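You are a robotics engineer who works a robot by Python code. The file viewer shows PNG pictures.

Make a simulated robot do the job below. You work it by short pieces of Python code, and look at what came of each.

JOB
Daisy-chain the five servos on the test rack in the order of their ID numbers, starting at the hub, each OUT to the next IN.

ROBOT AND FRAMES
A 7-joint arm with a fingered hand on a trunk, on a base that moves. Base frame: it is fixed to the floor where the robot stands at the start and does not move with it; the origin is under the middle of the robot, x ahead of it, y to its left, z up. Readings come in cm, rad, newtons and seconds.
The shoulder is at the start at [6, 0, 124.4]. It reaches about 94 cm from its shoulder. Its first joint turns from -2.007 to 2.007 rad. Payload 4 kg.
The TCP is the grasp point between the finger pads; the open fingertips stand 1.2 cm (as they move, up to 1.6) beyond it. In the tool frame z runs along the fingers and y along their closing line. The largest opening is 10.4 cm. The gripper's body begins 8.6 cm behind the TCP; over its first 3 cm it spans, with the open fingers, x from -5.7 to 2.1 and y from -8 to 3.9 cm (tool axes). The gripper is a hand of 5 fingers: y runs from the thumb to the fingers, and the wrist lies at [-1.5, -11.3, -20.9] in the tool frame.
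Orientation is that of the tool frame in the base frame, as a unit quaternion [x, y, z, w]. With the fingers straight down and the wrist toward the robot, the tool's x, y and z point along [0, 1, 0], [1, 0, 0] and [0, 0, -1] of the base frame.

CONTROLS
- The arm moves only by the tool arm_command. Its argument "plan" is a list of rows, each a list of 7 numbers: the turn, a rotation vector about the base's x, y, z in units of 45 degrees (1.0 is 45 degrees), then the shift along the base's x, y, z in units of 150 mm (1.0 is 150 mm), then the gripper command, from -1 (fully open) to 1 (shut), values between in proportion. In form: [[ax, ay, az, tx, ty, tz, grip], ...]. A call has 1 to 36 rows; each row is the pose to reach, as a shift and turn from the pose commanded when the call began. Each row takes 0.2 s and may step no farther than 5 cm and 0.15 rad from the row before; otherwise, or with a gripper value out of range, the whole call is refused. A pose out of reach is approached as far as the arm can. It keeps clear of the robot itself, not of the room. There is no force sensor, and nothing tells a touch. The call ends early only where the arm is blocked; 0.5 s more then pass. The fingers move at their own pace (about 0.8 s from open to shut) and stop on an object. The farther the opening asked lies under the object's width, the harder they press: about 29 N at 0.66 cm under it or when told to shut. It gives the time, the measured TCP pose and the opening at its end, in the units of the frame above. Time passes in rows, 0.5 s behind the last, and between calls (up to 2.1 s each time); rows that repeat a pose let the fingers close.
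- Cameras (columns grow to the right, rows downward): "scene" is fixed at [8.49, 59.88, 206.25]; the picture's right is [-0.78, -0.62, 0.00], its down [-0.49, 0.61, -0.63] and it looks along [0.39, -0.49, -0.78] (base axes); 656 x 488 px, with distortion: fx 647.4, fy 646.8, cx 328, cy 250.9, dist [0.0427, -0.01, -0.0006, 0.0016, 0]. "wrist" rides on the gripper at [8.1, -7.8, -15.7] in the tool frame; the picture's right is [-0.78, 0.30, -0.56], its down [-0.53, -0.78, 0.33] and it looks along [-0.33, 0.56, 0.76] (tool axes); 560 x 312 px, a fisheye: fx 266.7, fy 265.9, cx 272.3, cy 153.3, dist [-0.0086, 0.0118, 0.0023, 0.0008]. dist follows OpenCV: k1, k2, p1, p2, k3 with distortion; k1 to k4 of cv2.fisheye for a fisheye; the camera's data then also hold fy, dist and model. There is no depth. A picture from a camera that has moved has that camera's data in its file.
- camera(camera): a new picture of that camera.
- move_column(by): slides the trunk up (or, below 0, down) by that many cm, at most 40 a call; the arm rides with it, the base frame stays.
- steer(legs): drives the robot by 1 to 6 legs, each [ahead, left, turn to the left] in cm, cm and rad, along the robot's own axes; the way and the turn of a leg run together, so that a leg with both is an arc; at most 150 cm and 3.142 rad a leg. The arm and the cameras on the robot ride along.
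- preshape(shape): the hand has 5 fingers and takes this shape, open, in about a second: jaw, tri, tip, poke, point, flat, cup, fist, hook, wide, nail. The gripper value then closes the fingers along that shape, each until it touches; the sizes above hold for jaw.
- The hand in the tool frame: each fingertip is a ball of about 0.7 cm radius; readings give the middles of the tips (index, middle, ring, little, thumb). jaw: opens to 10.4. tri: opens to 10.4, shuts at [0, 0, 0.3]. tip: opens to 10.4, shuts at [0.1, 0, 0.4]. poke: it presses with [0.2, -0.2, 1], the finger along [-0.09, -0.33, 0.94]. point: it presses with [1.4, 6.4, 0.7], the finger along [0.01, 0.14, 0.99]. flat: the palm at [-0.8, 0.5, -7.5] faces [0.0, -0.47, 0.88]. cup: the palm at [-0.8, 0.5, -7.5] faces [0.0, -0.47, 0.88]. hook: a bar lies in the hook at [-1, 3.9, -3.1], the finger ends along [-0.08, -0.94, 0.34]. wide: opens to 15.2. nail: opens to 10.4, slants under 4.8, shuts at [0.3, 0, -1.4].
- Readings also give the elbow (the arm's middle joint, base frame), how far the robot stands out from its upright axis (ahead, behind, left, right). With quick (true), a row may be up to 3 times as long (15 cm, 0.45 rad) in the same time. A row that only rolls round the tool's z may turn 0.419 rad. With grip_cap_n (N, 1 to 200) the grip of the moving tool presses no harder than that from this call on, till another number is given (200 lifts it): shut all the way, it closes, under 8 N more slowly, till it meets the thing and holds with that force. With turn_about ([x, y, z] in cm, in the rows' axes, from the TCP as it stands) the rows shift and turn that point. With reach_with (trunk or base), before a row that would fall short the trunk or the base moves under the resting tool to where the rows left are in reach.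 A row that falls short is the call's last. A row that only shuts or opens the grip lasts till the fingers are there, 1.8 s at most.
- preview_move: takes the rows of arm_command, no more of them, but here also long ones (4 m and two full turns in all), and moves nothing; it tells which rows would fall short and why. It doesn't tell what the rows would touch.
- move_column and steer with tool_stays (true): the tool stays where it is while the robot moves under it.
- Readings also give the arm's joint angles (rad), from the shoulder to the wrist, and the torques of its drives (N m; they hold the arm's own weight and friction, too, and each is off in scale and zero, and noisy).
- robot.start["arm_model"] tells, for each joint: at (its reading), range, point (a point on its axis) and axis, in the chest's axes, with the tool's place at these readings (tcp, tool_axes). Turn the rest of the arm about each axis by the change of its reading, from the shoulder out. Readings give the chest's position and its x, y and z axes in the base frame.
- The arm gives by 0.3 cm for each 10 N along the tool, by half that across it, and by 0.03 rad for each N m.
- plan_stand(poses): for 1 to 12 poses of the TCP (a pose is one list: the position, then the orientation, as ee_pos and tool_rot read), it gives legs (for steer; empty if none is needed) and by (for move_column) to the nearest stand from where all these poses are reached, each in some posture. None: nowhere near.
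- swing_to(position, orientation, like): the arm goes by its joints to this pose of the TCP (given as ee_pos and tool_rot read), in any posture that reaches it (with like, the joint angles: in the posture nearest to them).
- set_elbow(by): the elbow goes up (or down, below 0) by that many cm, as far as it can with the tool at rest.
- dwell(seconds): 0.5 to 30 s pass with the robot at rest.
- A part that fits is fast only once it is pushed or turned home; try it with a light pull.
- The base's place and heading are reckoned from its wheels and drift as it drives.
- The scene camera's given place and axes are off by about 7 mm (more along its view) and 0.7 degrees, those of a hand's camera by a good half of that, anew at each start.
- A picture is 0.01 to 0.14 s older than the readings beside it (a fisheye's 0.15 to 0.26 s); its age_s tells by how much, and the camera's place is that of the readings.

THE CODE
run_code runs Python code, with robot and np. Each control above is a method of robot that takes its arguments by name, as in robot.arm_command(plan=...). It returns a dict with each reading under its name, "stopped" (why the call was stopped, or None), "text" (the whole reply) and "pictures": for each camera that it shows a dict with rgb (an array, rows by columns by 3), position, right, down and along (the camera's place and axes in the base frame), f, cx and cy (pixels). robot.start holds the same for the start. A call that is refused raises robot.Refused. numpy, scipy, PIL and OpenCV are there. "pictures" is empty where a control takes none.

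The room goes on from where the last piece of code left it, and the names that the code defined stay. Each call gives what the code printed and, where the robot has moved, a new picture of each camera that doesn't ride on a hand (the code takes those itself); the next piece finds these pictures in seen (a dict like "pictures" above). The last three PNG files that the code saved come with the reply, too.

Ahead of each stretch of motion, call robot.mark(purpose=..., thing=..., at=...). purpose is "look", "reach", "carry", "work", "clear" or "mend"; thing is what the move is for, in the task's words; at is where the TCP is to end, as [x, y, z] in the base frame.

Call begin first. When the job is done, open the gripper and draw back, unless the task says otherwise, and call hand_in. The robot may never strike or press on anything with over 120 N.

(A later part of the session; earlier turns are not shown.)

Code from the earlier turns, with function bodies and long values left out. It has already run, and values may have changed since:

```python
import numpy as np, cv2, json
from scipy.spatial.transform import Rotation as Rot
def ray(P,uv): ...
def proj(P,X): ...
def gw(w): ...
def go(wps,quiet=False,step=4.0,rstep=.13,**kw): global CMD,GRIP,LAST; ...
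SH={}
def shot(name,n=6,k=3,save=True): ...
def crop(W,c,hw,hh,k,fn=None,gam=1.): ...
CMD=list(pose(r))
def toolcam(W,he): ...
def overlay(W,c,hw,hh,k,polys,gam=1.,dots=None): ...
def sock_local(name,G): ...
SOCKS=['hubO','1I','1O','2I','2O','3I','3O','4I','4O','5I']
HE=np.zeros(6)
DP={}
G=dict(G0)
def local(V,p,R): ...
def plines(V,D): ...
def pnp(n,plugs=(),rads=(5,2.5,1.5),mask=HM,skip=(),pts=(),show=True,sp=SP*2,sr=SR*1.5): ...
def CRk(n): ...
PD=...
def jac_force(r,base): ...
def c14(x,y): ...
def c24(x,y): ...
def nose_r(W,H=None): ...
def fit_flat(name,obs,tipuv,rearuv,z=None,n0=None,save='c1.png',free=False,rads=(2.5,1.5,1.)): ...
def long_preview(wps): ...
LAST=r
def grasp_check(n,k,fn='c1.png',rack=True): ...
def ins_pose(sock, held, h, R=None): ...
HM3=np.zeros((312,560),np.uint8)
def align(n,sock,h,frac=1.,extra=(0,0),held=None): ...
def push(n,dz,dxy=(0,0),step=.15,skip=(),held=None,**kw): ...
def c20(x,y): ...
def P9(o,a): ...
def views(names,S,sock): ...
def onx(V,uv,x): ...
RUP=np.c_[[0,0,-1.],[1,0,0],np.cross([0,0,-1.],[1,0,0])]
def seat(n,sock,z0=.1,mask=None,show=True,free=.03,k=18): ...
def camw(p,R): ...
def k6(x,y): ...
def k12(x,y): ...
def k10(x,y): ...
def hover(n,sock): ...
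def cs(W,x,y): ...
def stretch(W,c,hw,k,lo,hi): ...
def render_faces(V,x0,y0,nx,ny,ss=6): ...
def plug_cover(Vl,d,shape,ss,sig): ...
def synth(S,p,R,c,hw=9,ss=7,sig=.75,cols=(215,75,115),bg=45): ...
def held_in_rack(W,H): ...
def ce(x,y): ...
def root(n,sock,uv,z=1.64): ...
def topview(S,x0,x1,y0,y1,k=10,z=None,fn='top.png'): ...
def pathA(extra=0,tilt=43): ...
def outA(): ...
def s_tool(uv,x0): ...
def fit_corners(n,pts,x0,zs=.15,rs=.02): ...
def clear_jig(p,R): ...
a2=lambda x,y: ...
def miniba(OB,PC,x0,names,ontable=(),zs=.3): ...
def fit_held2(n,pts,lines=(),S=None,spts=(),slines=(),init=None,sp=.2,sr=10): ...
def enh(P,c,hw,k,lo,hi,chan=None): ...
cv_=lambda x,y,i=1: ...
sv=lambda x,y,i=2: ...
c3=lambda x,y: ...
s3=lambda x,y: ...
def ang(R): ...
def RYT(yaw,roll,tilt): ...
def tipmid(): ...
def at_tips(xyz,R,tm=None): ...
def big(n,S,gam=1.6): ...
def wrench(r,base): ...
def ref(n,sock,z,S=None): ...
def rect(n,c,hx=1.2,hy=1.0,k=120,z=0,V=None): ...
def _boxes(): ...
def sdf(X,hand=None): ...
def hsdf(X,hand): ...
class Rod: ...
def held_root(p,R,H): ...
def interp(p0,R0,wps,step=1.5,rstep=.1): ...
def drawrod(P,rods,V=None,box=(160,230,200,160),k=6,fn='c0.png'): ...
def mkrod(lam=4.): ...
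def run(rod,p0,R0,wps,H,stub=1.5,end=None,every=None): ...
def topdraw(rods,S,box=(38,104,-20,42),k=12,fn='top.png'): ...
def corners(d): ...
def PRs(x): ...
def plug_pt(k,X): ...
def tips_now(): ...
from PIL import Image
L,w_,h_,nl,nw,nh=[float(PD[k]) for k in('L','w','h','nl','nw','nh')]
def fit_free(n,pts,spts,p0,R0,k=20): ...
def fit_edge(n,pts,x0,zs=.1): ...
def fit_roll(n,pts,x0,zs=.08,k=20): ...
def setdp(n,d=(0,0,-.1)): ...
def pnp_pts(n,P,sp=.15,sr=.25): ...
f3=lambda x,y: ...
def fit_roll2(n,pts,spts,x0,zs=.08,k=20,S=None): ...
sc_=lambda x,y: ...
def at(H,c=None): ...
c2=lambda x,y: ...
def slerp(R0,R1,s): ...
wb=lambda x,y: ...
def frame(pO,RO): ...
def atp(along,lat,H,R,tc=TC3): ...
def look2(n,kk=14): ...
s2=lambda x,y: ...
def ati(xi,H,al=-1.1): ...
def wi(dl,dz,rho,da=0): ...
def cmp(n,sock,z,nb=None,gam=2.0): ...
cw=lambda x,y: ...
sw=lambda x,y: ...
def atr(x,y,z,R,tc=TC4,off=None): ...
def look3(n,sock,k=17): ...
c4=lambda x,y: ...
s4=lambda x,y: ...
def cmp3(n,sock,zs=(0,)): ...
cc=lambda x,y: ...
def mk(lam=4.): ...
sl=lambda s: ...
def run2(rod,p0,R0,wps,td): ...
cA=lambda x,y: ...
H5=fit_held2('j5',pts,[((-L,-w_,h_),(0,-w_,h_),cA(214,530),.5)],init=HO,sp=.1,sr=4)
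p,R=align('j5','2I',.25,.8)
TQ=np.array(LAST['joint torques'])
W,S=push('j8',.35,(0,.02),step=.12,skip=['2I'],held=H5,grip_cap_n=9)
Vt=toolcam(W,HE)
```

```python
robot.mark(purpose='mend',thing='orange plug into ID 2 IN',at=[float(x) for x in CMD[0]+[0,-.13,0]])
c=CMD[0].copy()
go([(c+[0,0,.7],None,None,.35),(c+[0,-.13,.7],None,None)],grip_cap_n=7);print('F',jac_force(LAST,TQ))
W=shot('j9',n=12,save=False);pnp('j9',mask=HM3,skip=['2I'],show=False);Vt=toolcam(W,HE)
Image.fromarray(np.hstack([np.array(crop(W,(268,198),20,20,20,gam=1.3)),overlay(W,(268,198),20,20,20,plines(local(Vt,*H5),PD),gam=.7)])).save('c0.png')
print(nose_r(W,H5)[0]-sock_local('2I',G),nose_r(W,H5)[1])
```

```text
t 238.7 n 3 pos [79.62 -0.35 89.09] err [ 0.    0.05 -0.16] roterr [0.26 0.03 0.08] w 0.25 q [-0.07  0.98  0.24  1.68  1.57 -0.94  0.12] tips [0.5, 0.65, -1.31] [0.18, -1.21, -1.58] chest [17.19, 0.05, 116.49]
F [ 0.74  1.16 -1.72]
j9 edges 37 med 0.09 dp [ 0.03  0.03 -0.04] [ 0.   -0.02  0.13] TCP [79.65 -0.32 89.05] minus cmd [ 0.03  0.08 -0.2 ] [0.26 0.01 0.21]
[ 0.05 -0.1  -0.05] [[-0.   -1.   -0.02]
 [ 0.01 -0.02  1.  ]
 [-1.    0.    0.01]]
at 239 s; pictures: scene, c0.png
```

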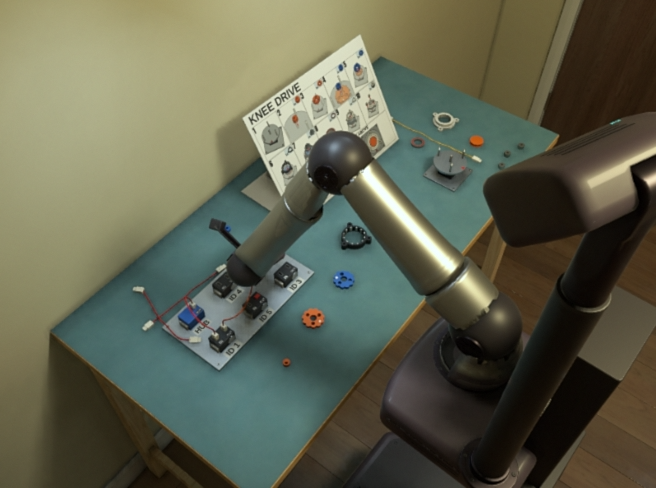

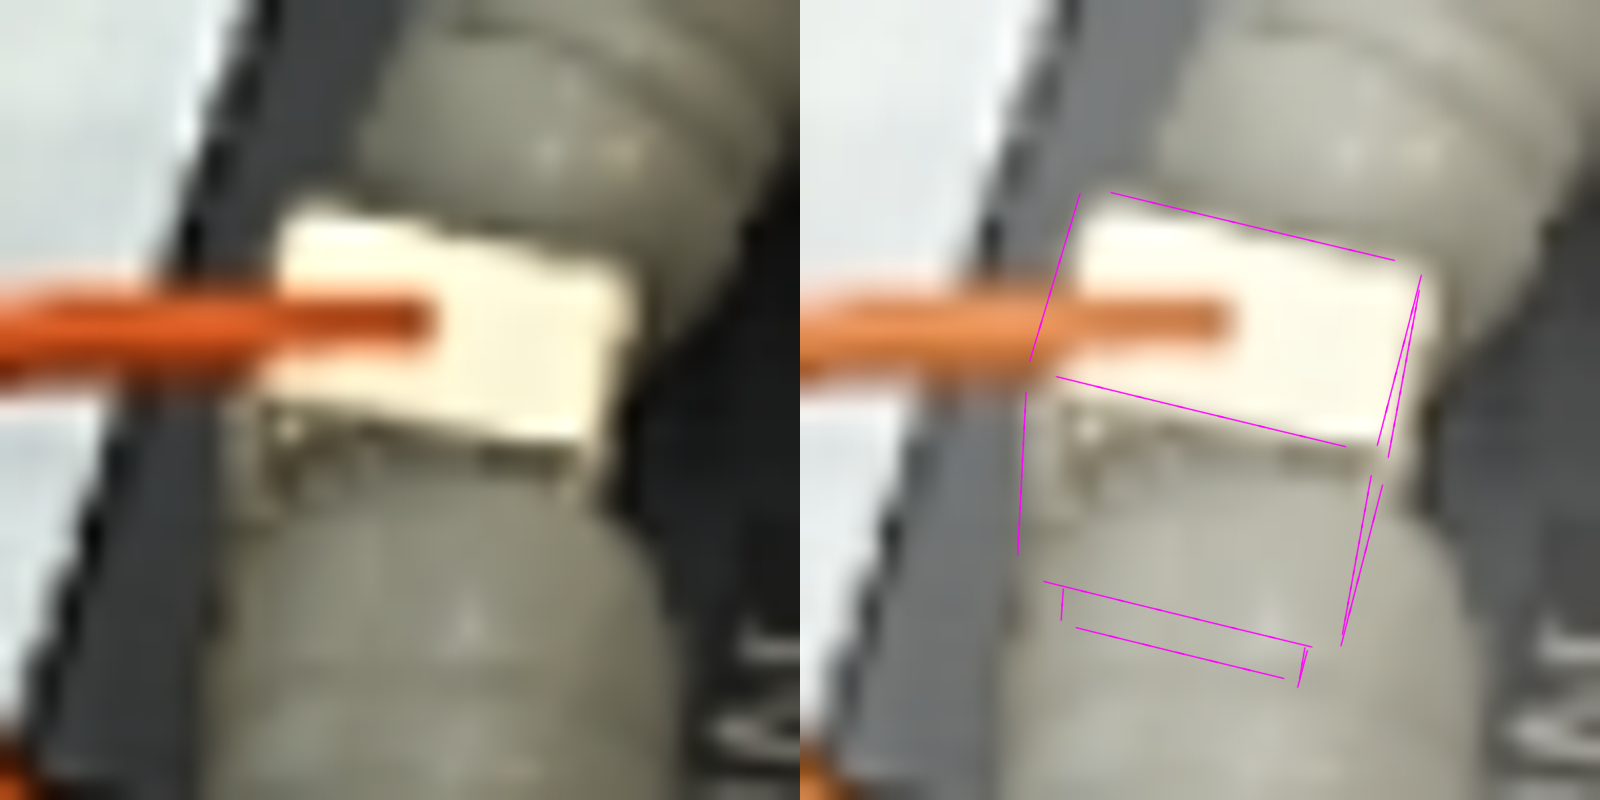

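```python
def rearc(n,sock,uv):
    V=CRk(n);d=ray(V,np.array(uv,float))[0];s0=sock_local(sock,G)
    for z in(L,L+.37,L+nl):
        X=V['position']+d*(z-V['position'][2])/d[2];print('shoulder z',round(z-L,2),'rear centre rel socket',(X-s0)[:2])
rearc('j9','2I',cA(438,335))
W,S=push('j10',.5,(-.02,-.03),step=.13,skip=['2I'],held=H5,grip_cap_n=7);Vt=toolcam(W,HE)
Image.fromarray(np.hstack([np.array(crop(W,(268,198),20,20,20,gam=1.3)),overlay(W,(268,198),20,20,20,plines(local(Vt,*H5),PD),gam=.7)])).save('c0.png')
print(nose_r(W,H5)[0]-sock_local('2I',G))
```

```text
shoulder z 0.0 rear centre rel socket [ 0.05 -0.42]
shoulder z 0.37 rear centre rel socket [ 0.03 -0.23]
shoulder z 0.73 rear centre rel socket [ 0.   -0.04]
t 239.8 n 4 pos [79.55 -0.39 88.89] err [-0.05  0.04  0.14] roterr [ 0.34 -0.11  0.22] w 0.3 q [-0.07  0.98  0.24  1.68  1.56 -0.94  0.13] tips [0.45, 0.64, -1.23] [0.3, -1.16, -1.59] chest [17.14, 0.07, 116.5]
F [-0.96  2.7   5.91]
j10 edges 35 med 0.09 dp [ 0.02  0.   -0.02] [ 0.01  0.01 -0.03] TCP [79.57 -0.39 88.87] minus cmd [-0.03  0.05  0.11] [ 0.35 -0.1   0.2 ]
nose if unmoved in hand [ 4.47 -9.36 -0.23]
[-0.03 -0.16 -0.23]
at 240 s; pictures: scene, c0.png
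```

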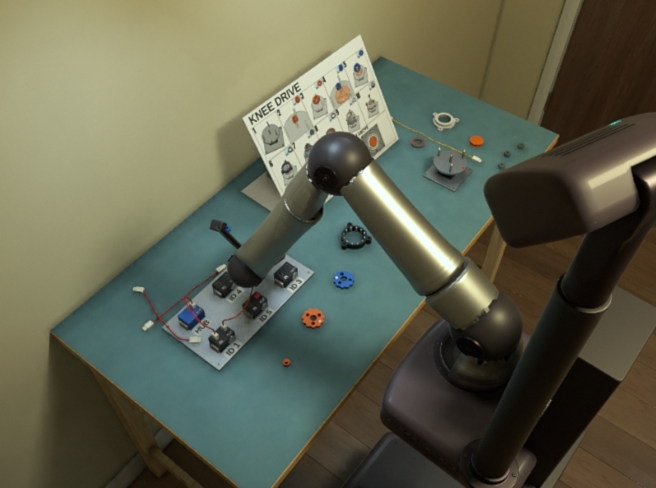

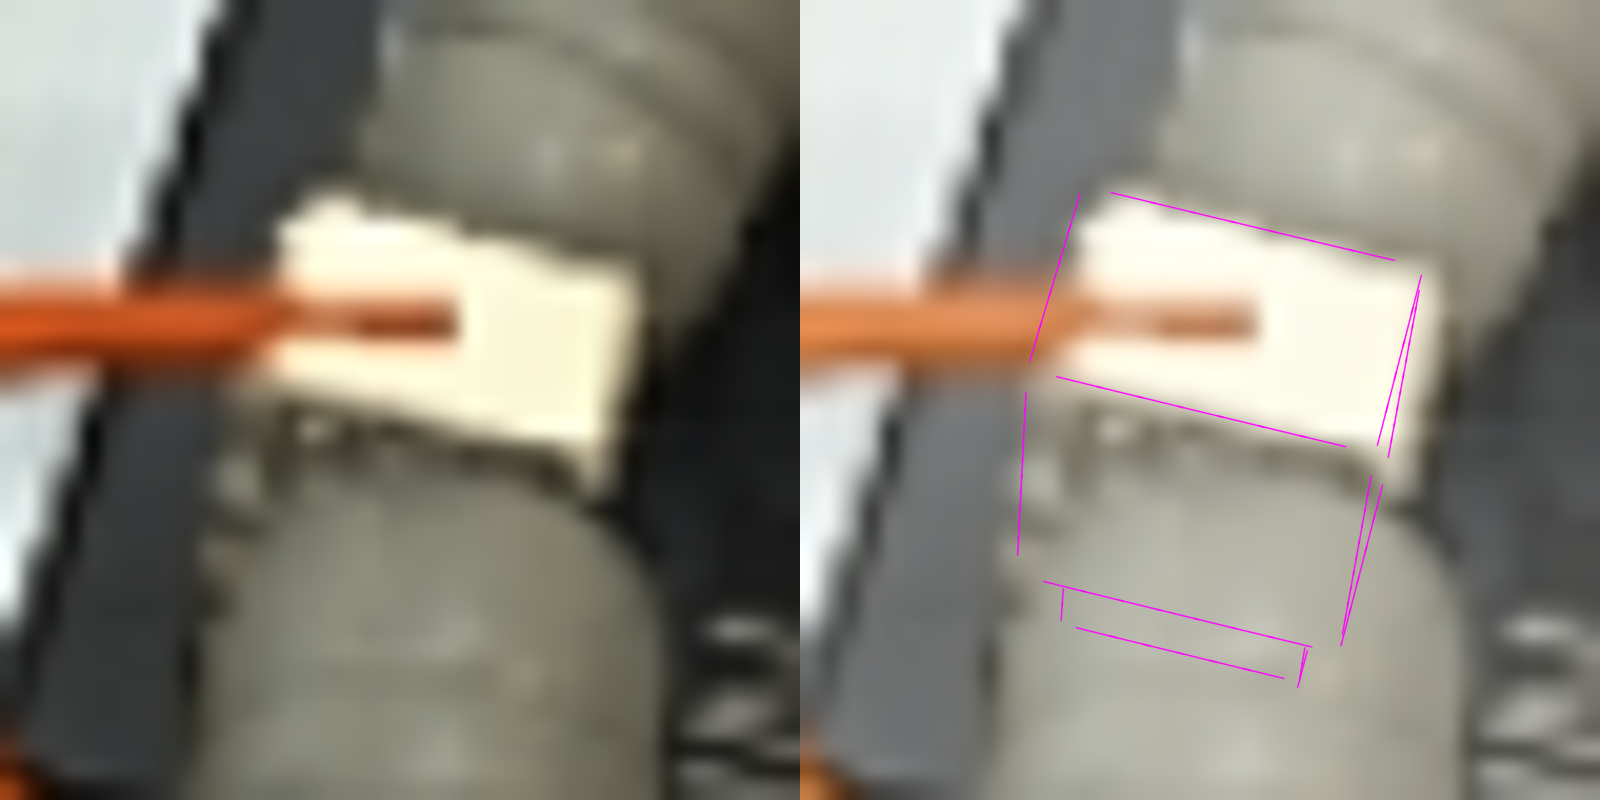

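```python
W=shot('j10',n=20,save=False);pnp('j10',mask=HM3,skip=['2I'],show=False)
ims=[]
for n in ['j1','j2','j4','j5','j6','j8','j9','j10']:
    a=SH[n]['rgb'][184:214,252:282];lo,hi=np.percentile(a[10:,:14],[1,99]);a=np.clip((a-lo)/(hi-lo),0,1)*255
    im=np.array(Image.fromarray(a.astype(np.uint8)).resize((30*14,30*14),Image.LANCZOS));cv2.putText(im,n,(5,20),0,.7,(255,255,0),2)
    for y in range(0,30,5): cv2.line(im,(0,y*14+7),(8,y*14+7),(255,0,255),1)
    ims.append(im)
Image.fromarray(np.vstack([np.hstack(ims[:4]),np.hstack(ims[4:])])).save('c0.png')
```

```text
j10 edges 35 med 0.09 dp [ 0.02  0.01 -0.02] [ 0.01  0.01 -0.03] TCP [79.57 -0.38 88.87] minus cmd [-0.03  0.05  0.11] [ 0.35 -0.1   0.2 ]
at 240 s; pictures: c0.png
```

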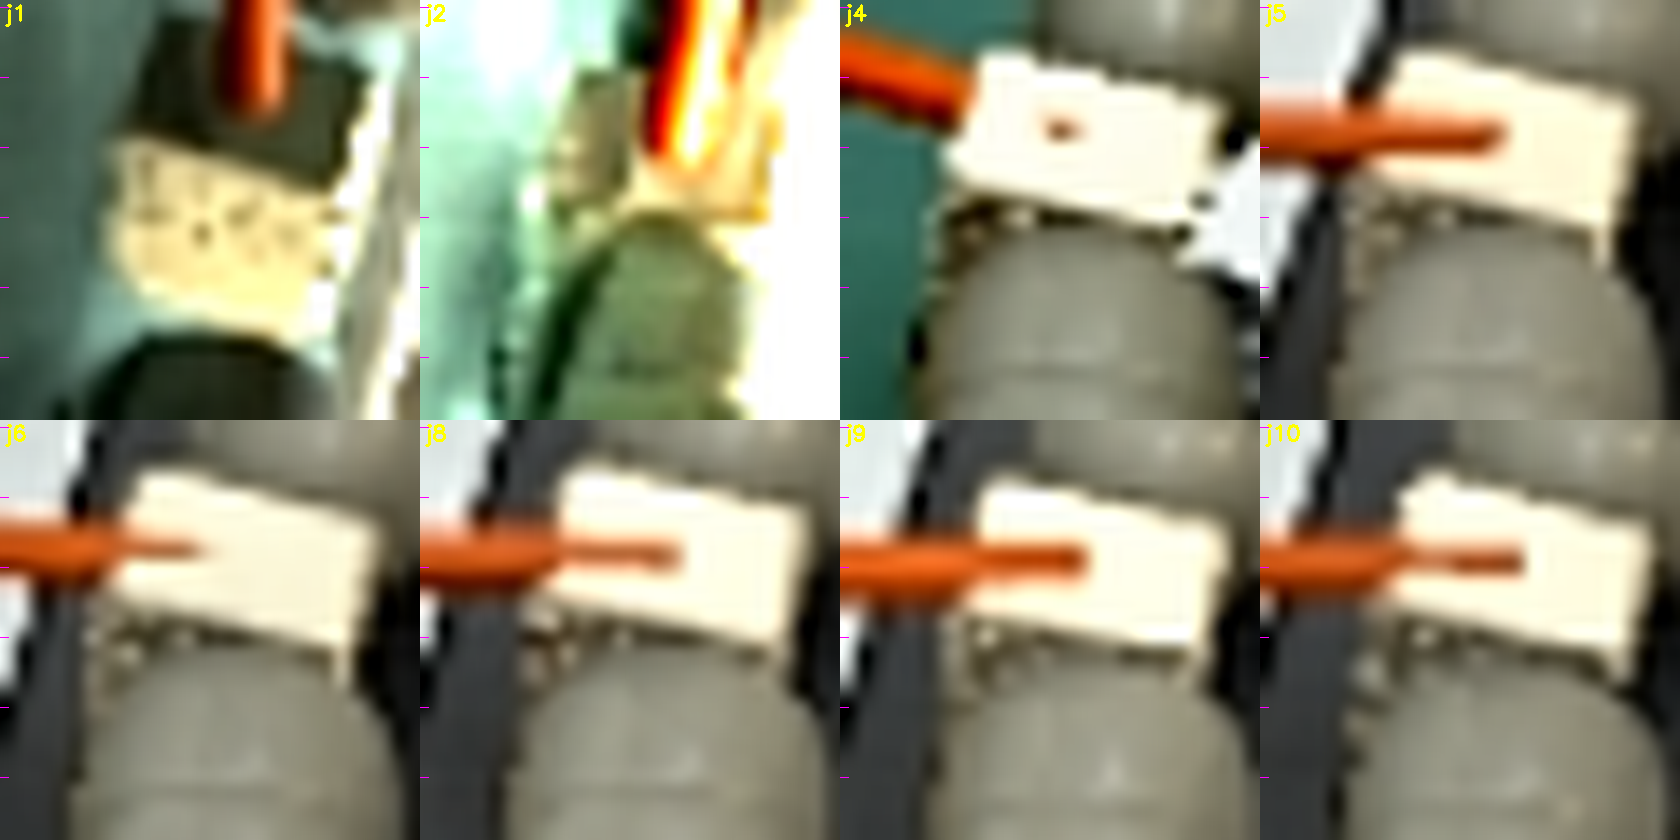

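```python
c=CMD[0].copy()
go([(c+[0.,.12,.12],None,None,.1),(c+[0.,.36,.1],None,None,.06)],grip_cap_n=8);print('F',jac_force(LAST,TQ))
W=shot('j11',n=12,save=False);pnp('j11',mask=HM3,skip=['2I'],show=False);Vt=toolcam(W,HE)
Image.fromarray(np.hstack([np.array(crop(W,(268,198),20,20,20,gam=1.3)),overlay(W,(268,198),20,20,20,plines(local(Vt,*H5),PD),gam=.7)])).save('c0.png')
print(nose_r(W,H5)[0]-sock_local('2I',G))
```

```text
t 241.3 n 7 pos [79.7  -0.27 88.85] err [ 0.1 -0.2 -0. ] roterr [ 0.18 -0.11 -0.06] w 0.28 q [-0.08  0.98  0.24  1.68  1.56 -0.95  0.13] tips [0.45, 0.66, -1.3] [0.18, -1.15, -1.55] chest [17.14, 0.01, 116.49]
F [-1.86 -0.81  5.1 ]
j11 edges 36 med 0.08 dp [-0.09 -0.05 -0.03] [-0.01 -0.01  0.08] TCP [79.61 -0.32 88.82] minus cmd [ 0.01 -0.25 -0.03] [ 0.17 -0.12  0.02]
[ 0.01 -0.09 -0.28]
at 241 s; pictures: scene, c0.png
```

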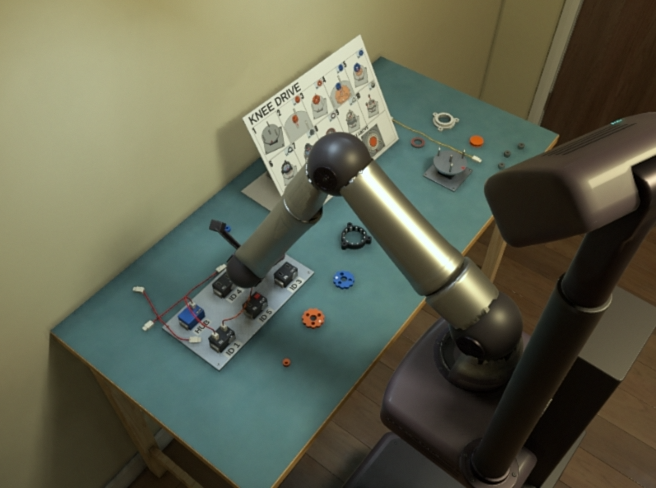

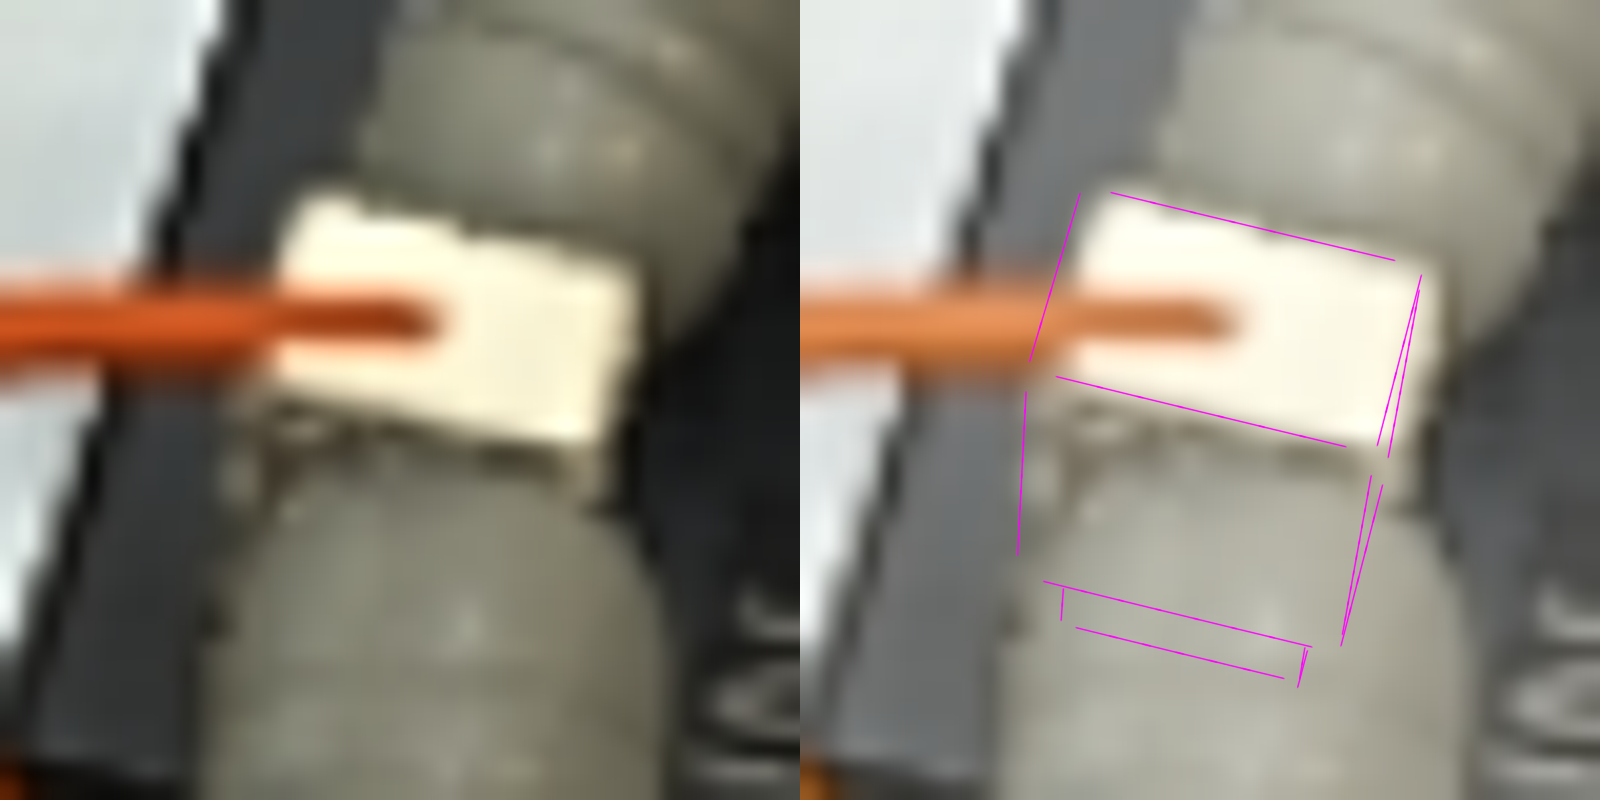

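```python
for n,uv in [('j6',(424,318)),('j7',(430,325)),('j8',(445,318)),('j9',(438,335)),('j10',(443,335)),('j11',(442,332))]:
    V=CRk(n);d=ray(V,cA(*uv))[0];s0=sock_local('2I',G);X=V['position']+d*(L+nl-V['position'][2])/d[2]
    print(n,'rear centre if nose on top',(X-s0)[:2],'nominal nose',nose_r(SH[n],H5)[0]-s0,'q',SH[n]['q'])
crop(SH['j5'],(232,303),22,9,30,'c0.png',gam=.7)
```

```text
j6 rear centre if nose on top [ 0.03 -0.14] nominal nose [-0.01  0.03  0.31] q [-0.07  0.97  0.24  1.68  1.57 -0.95  0.11]
j7 rear centre if nose on top [0.01 0.06] nominal nose [ 0.04 -0.04 -0.18] q [-0.07  0.98  0.24  1.68  1.56 -0.94  0.13]
j8 rear centre if nose on top [-0.06  0.08] nominal nose [ 0.03 -0.03 -0.29] q [-0.08  0.99  0.24  1.68  1.56 -0.94  0.13]
j9 rear centre if nose on top [ 0.   -0.04] nominal nose [ 0.05 -0.1  -0.05] q [-0.07  0.98  0.24  1.68  1.57 -0.94  0.12]
j10 rear centre if nose on top [-0.11 -0.01] nominal nose [-0.03 -0.16 -0.23] q [-0.07  0.98  0.24  1.68  1.56 -0.94  0.13]
j11 rear centre if nose on top [-0.07  0.07] nominal nose [ 0.01 -0.09 -0.28] q [-0.08  0.98  0.24  1.68  1.56 -0.95  0.13]
c0.png origin 210 294 k 30
at 241 s; pictures: c0.png
```

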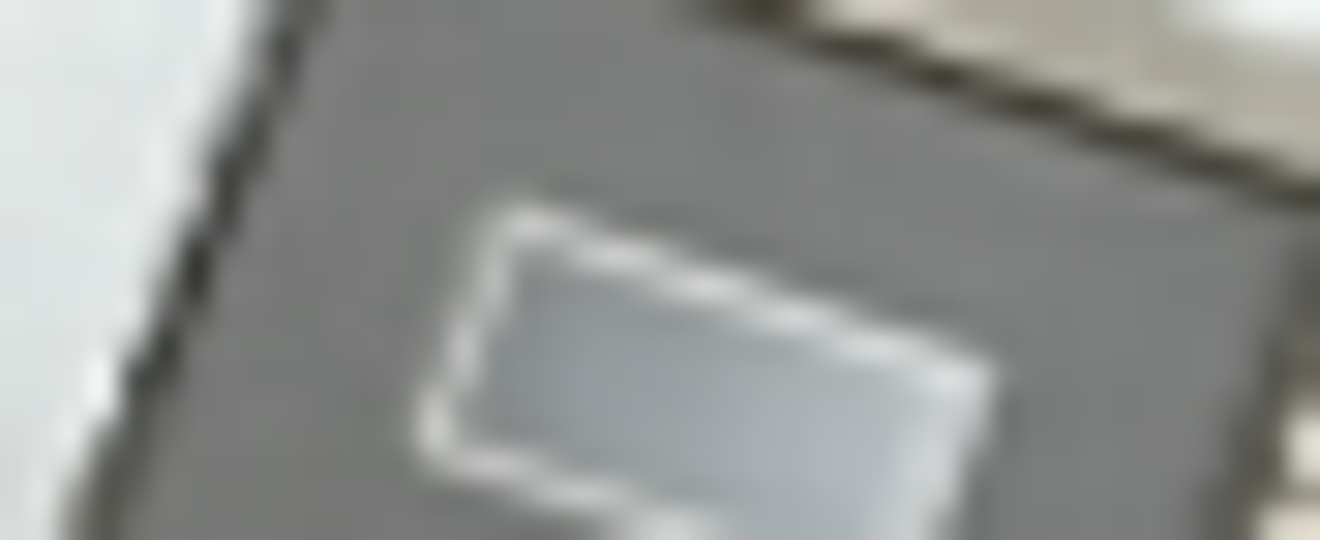

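```python
def twist(n,held,deg,d):
    W=SH[n];nt=held[0]+held[1][:,0]*PD['nl'];dR=Rot.from_euler('z',deg,degrees=True).as_matrix();p,R=CMD
    return p+R@nt-dR@R@nt+np.array(d),dR@R
p,R=twist('j11',H5,-5,(.04,-.2,0))
go([(p,R,None),(p+[0,0,-.3],R,None,.1)],rstep=.03,grip_cap_n=9);print('F',jac_force(LAST,TQ))
W=shot('j12',n=12,save=False);pnp('j12',mask=HM3,skip=['2I'],show=False);Vt=toolcam(W,HE)
Image.fromarray(np.hstack([overlay(W,(268,198),20,20,20,plines(local(Vt,*H5),PD),gam=.9),overlay(W,(268,198),20,20,20,plines(local(CRk('j12'),sock_local('2I',G)+[0,0,.4],RUP),PD),gam=.9)])).save('c0.png')
print(nose_r(W,H5)[0]-sock_local('2I',G))
```

```text
t 242.6 n 6 pos [79.51 -0.24 88.75] err [-0.11  0.06  0.2 ] roterr [ 0.05 -0.1   0.01] w 0.27 q [-0.09  1.01  0.25  1.62  1.64 -1.01  0.12] tips [0.66, 0.71, -1.29] [0.3, -1.2, -1.54] chest [17.23, 0.18, 116.51]
F [-4.03  2.05  9.19]
j12 edges 37 med 0.09 dp [ 0.06 -0.04  0.03] [-0.01 -0.02  0.05] TCP [79.57 -0.28 88.78] minus cmd [-0.04  0.02  0.22] [ 0.05 -0.12  0.06]
[-0.   -0.03 -0.32]
at 243 s; pictures: scene, c0.png
```

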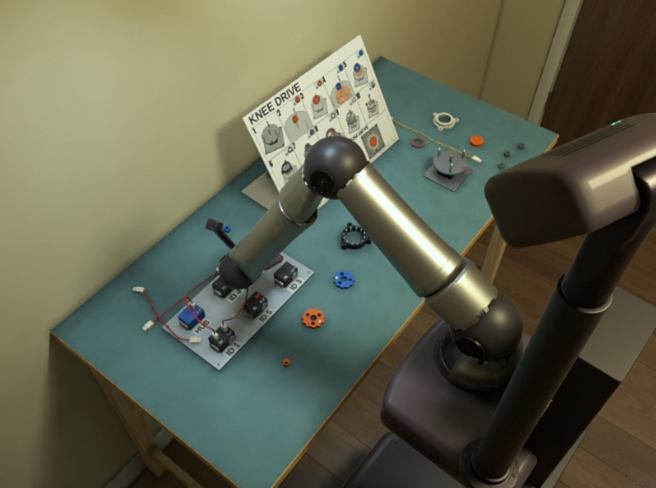

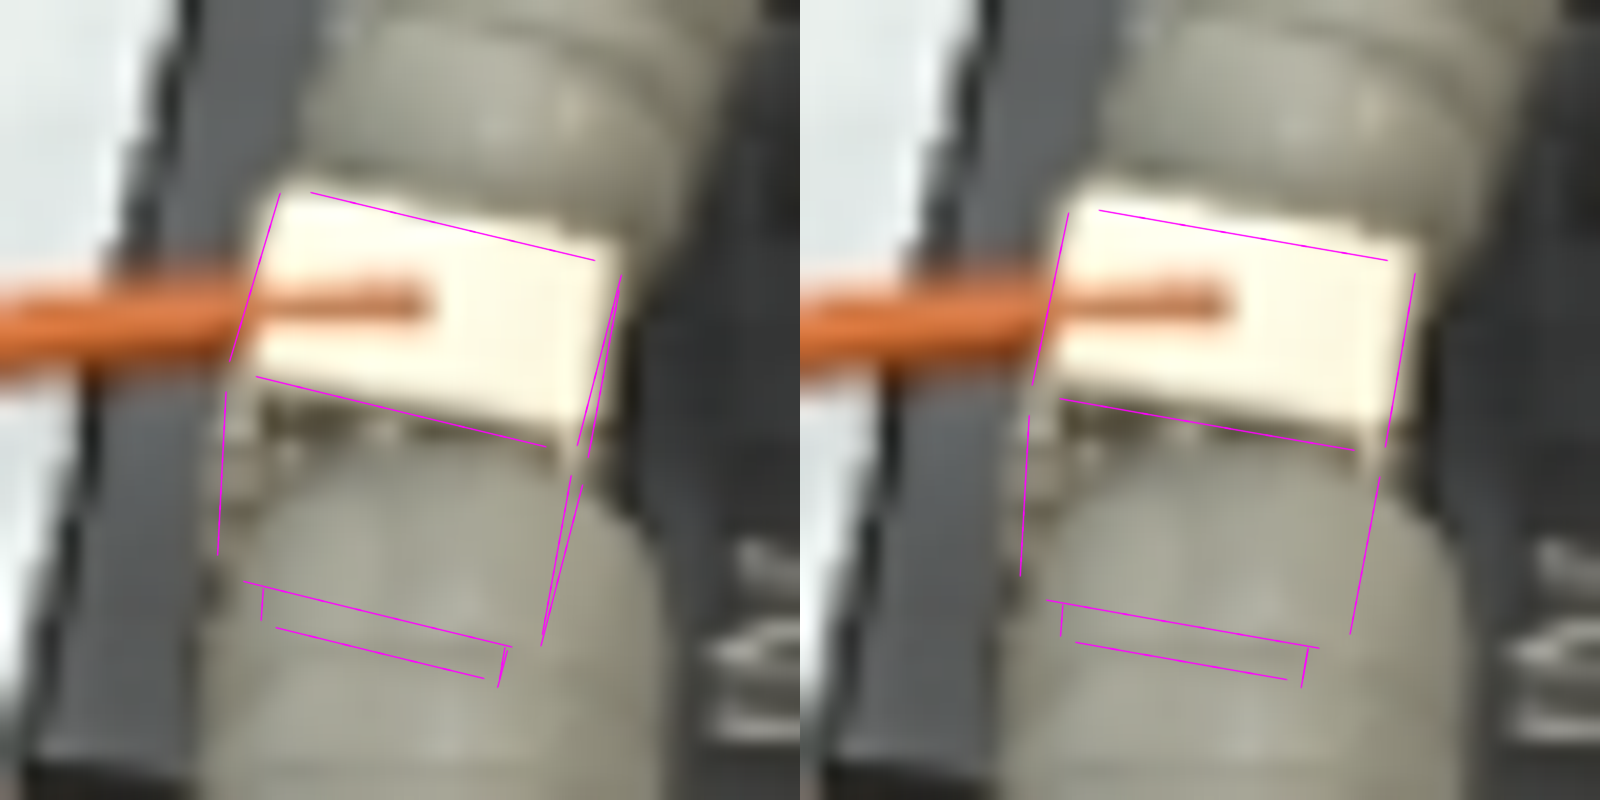

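```python
best=[]
for n in SH:
    if n not in DP: continue
    V=CRk(n)
    for s in SOCKS:
        X=sock_local(s,G);d=X-V['position'];r=np.linalg.norm(d);uv=proj(V,X)[0];c=-d[2]/r
        if 12<uv[0]<548 and 10<uv[1]<302 and c>.6 and d@V['along']>0:
            try:
                if HM3[int(uv[1]),int(uv[0])] : continue
            except Exception: pass
            best.append((r/c**.5,n,s,uv,r,c))
best.sort(key=lambda x:x[0]);print(HM3.dtype,HM3.mean(),HM3[200,400],len(best));ims=[];seen_=set()
for sc,n,s,uv,r,c in best:
    if (n[0],s) in seen_: continue
    seen_.add((n[0],s));a=SH[n]['rgb'][int(uv[1])-10:int(uv[1])+10,int(uv[0])-13:int(uv[0])+13]
    if a.shape[:2]!=(20,26): continue
    lo,hi=np.percentile(a,[1,99]);a=np.clip((a-lo)/(hi-lo),0,1)**.7*255;im=np.array(Image.fromarray(a.astype(np.uint8)).resize((26*15,20*15),Image.BICUBIC));cv2.putText(im,'%s %s %.0f %.2f'%(n,s,r,c),(5,20),0,.6,(255,255,0),2);ims.append(im)
    if len(ims)==16: break
while len(ims)<16: ims.append(ims[0]*0)
Image.fromarray(np.vstack([np.hstack(ims[i:i+4]) for i in range(0,16,4)])).save('c0.png')
crop(SH['j5'],(196,263),20,20,20,'c1.png',gam=2.5)
```

```text
uint8 0.2607657967032967 1 156
c1.png origin 176 243 k 20
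at 243 s; pictures: c0.png, c1.png
```

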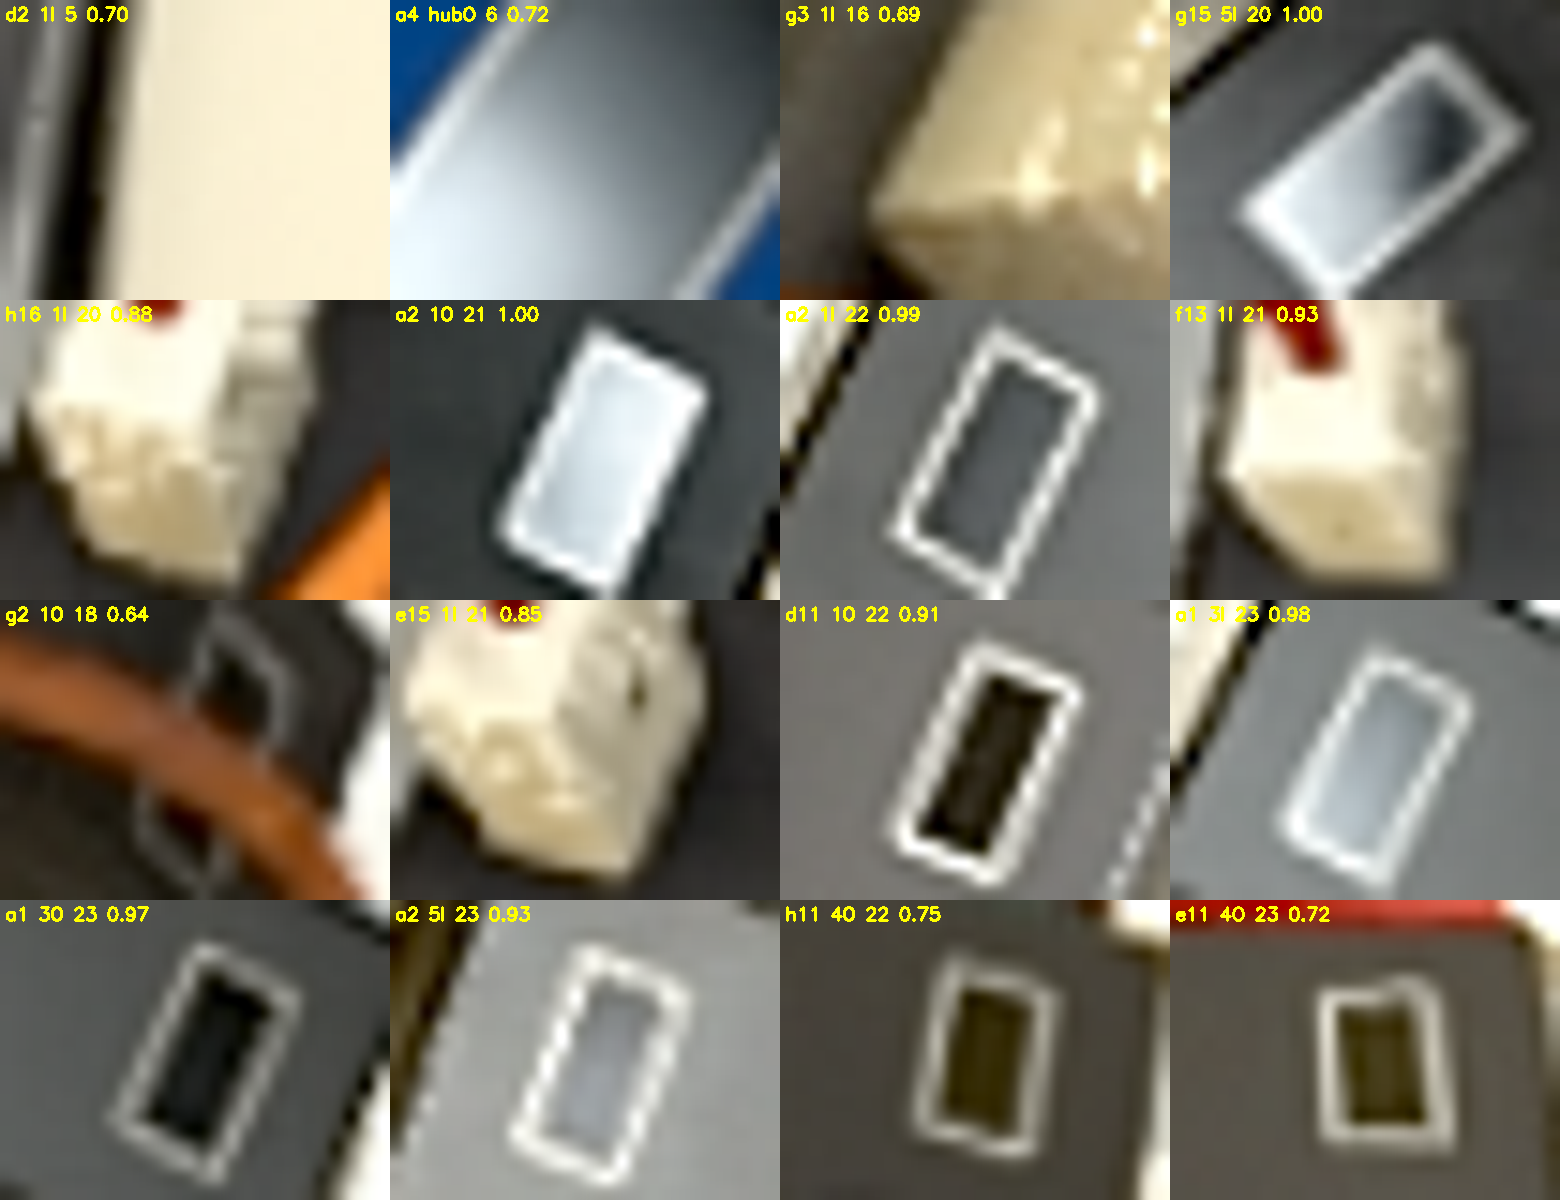

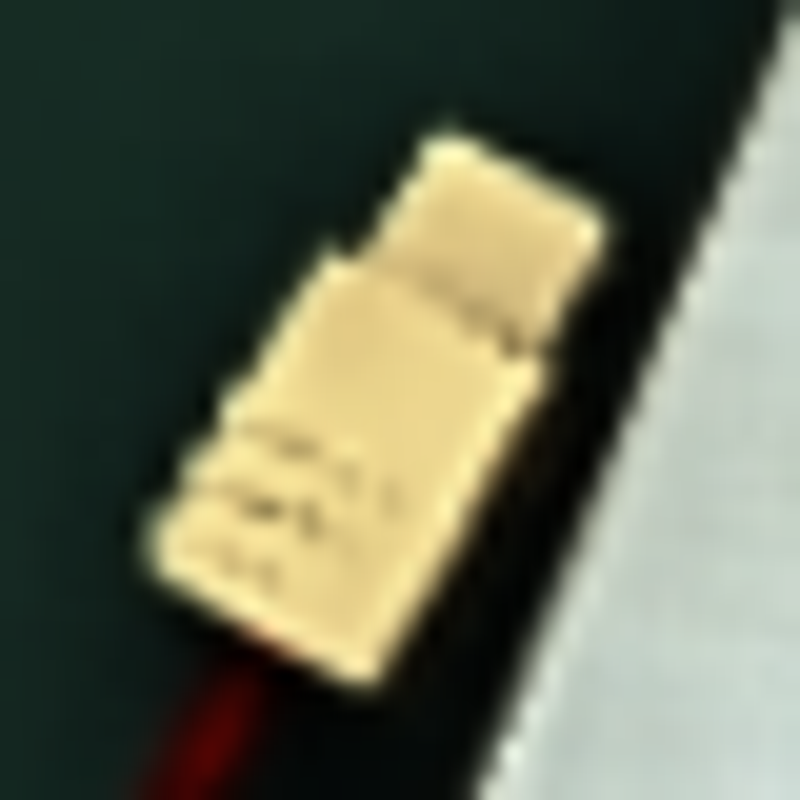

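```python
robot.mark(purpose='work',thing='orange plug into ID 2 IN',at=[float(x) for x in CMD[0]+[0,0,-.45]])
W,S=push('j13',.45,(0,0),step=.12,skip=['2I'],held=H5,grip_cap_n=15);Vt=toolcam(W,HE)
Image.fromarray(np.hstack([overlay(W,(268,198),20,20,20,plines(local(Vt,*H5),PD),gam=.9),overlay(W,(268,198),20,20,20,plines(local(CRk('j13'),sock_local('2I',G)+[0,0,0],RUP),PD),gam=.9)])).save('c0.png')
print(nose_r(W,H5)[0]-sock_local('2I',G))
```

```text
t 243.9 n 4 pos [79.61 -0.3  88.25] err [-0.01 -0.    0.15] roterr [ 0.08 -0.21 -0.1 ] w 0.24 q [-0.09  1.02  0.25  1.62  1.64 -1.01  0.13] tips [0.57, 0.62, -1.33] [0.32, -1.22, -1.64] chest [17.22, 0.18, 116.5]
F [-3.38  1.91  7.67]
j13 edges 38 med 0.08 dp [-0.02 -0.01  0.04] [-0.02 -0.03  0.09] TCP [79.59 -0.31 88.29] minus cmd [-0.03 -0.01  0.19] [ 0.06 -0.24 -0.01]
nose if unmoved in hand [ 4.51 -9.26 -0.81]
[ 0.01 -0.06 -0.81]
at 244 s; pictures: scene, c0.png
```

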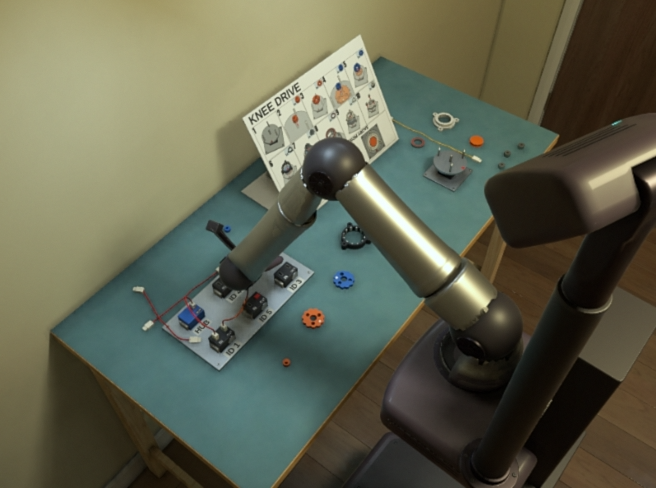

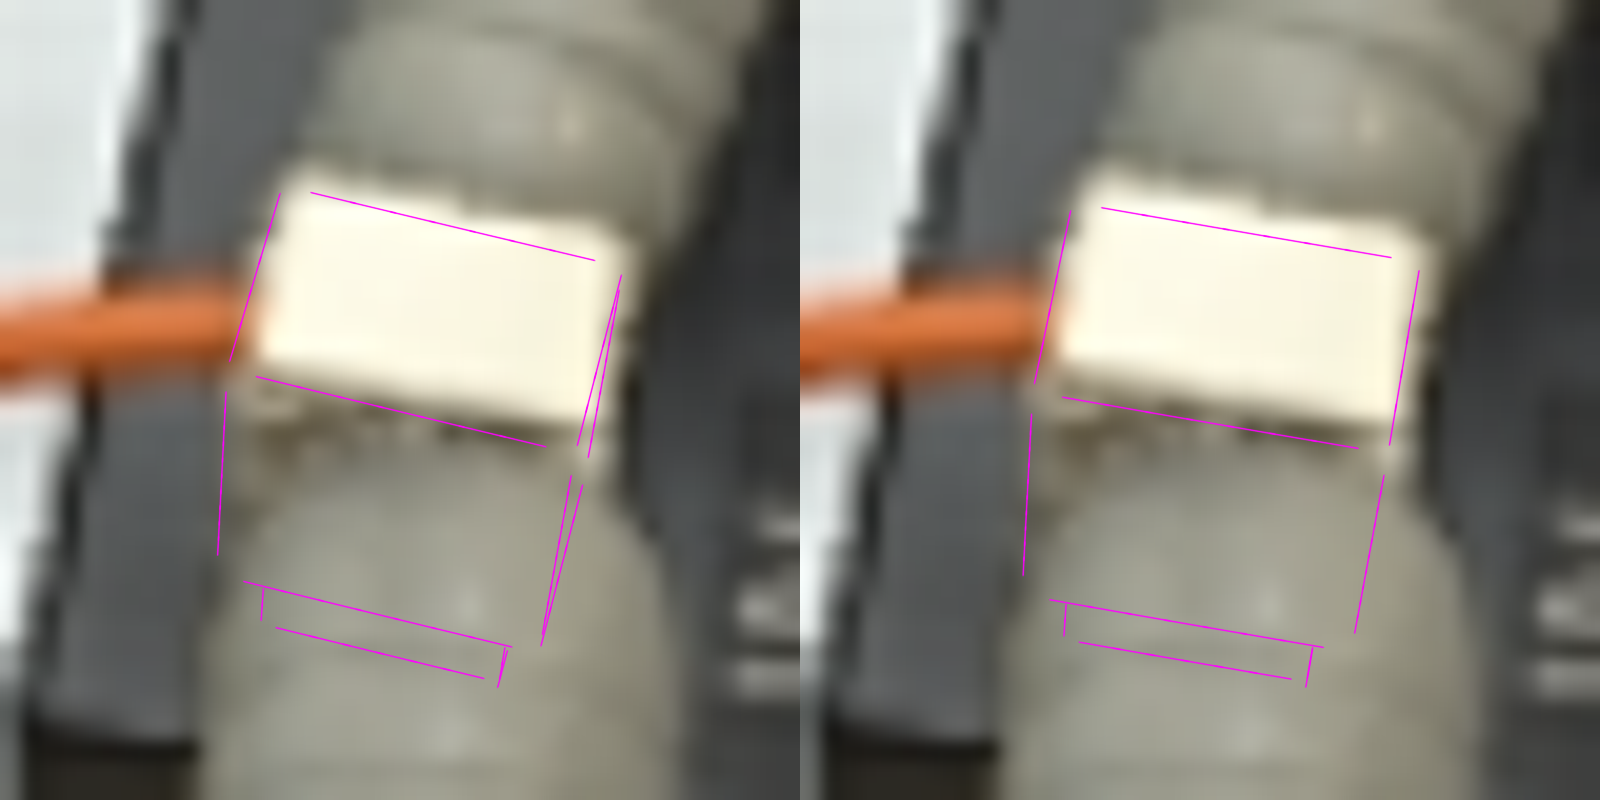

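```python
W,S=push('j14',.5,(0,.02),step=.13,skip=['2I'],held=H5,grip_cap_n=17);Vt=toolcam(W,HE)
Image.fromarray(np.hstack([overlay(W,(268,198),20,20,20,plines(local(Vt,*H5),PD),gam=.9),overlay(W,(268,198),20,20,20,plines(local(CRk('j14'),sock_local('2I',G)+[0,0,0],RUP),PD),gam=.9)])).save('c0.png')
print(nose_r(W,H5)[0]-sock_local('2I',G))
```

```text
t 244.9 n 4 pos [79.57 -0.36 88.2 ] err [-0.05 -0.08  0.6 ] roterr [-0.07 -0.34 -0.02] w 0.28 q [-0.09  1.03  0.25  1.61  1.64 -1.01  0.13] tips [0.43, 0.7, -1.26] [0.16, -1.17, -1.57] chest [17.08, 0.21, 116.38]
F [-3.08  1.22 16.95]
j14 edges 38 med 0.09 dp [ 0.1   0.03 -0.04] [ 0.01 -0.03 -0.01] TCP [79.67 -0.33 88.16] minus cmd [ 0.05 -0.06  0.56] [-0.06 -0.37 -0.03]
nose if unmoved in hand [ 4.59 -9.29 -0.94]
[ 0.09 -0.09 -0.94]
at 245 s; pictures: scene, c0.png
```

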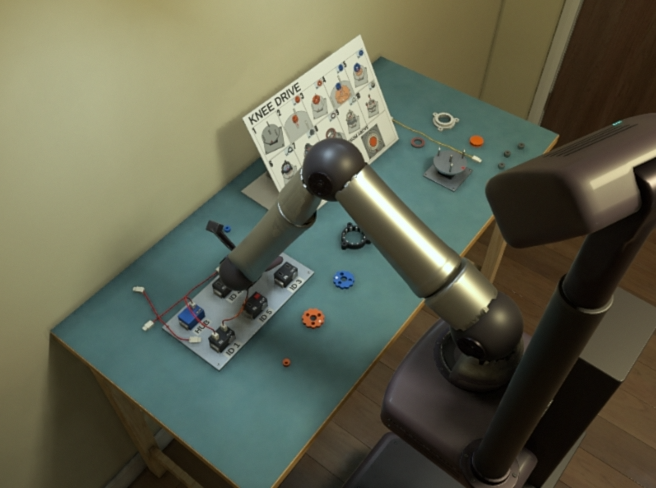

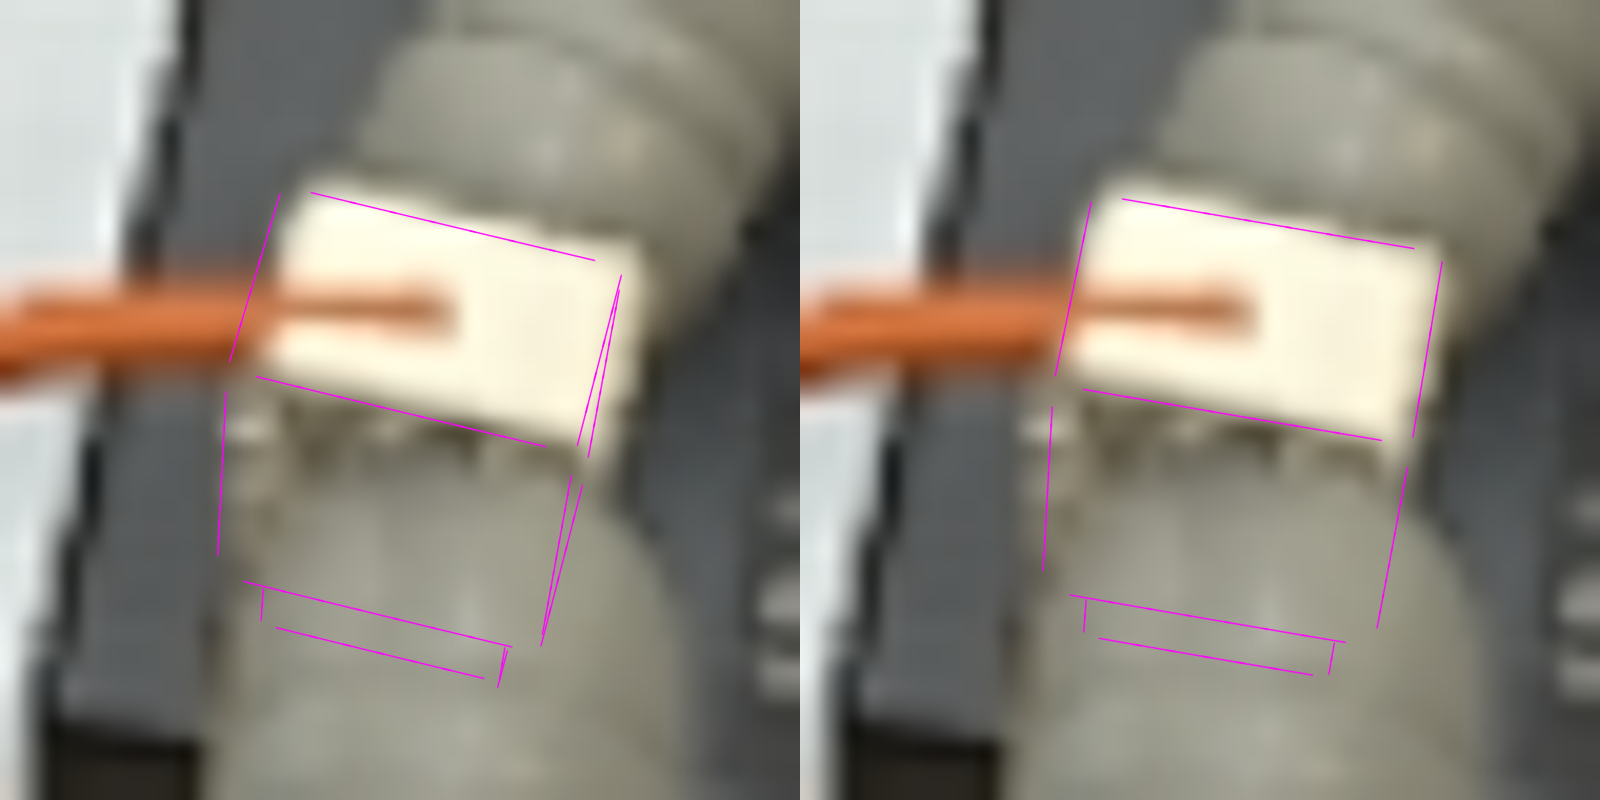

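```python
c=CMD[0].copy()
robot.mark(purpose='clear',thing='orange plug in ID 2 IN',at=[float(x) for x in c+[-1.2,0,5]])
go([(c+[0,0,.6],None,None),(None,None,gw(2.0)),(c+[-.2,0,3],None,None,1.2),(c+[-1.2,0,5],None,None,1.2)],grip_cap_n=8)
W=shot('j15',n=10,k=2);pnp('j15',mask=HM3,skip=['2I'],show=False);V=CRk('j15');uv=proj(V,sock_local('2I',G)+[0,0,1])[0]
Image.fromarray(np.hstack([np.array(crop(W,uv,20,20,20,gam=1.)),overlay(W,uv,20,20,20,plines(local(V,sock_local('2I',G),RUP),PD),gam=.9)])).save('c0.png')
```

```text
t 247.3 n 7 pos [78.35 -0.08 92.32] err [-0.07  0.2  -0.28] roterr [-0.08  0.02  0.08] w 2.1 q [-0.07  0.91  0.28  1.7   1.68 -1.03  0.08] tips [0.22, 1.84, -1.32] [0.17, -1.9, -1.54] chest [17.22, -0.02, 116.39]
j15 edges 47 med 0.08 dp [ 0.11 -0.16 -0.12] [ 0.06 -0.07 -0.02] TCP [78.46 -0.24 92.2 ] minus cmd [ 0.04  0.04 -0.4 ] [-0.02 -0.05  0.06]
at 247 s; pictures: scene, w_j15.png, c0.png
```

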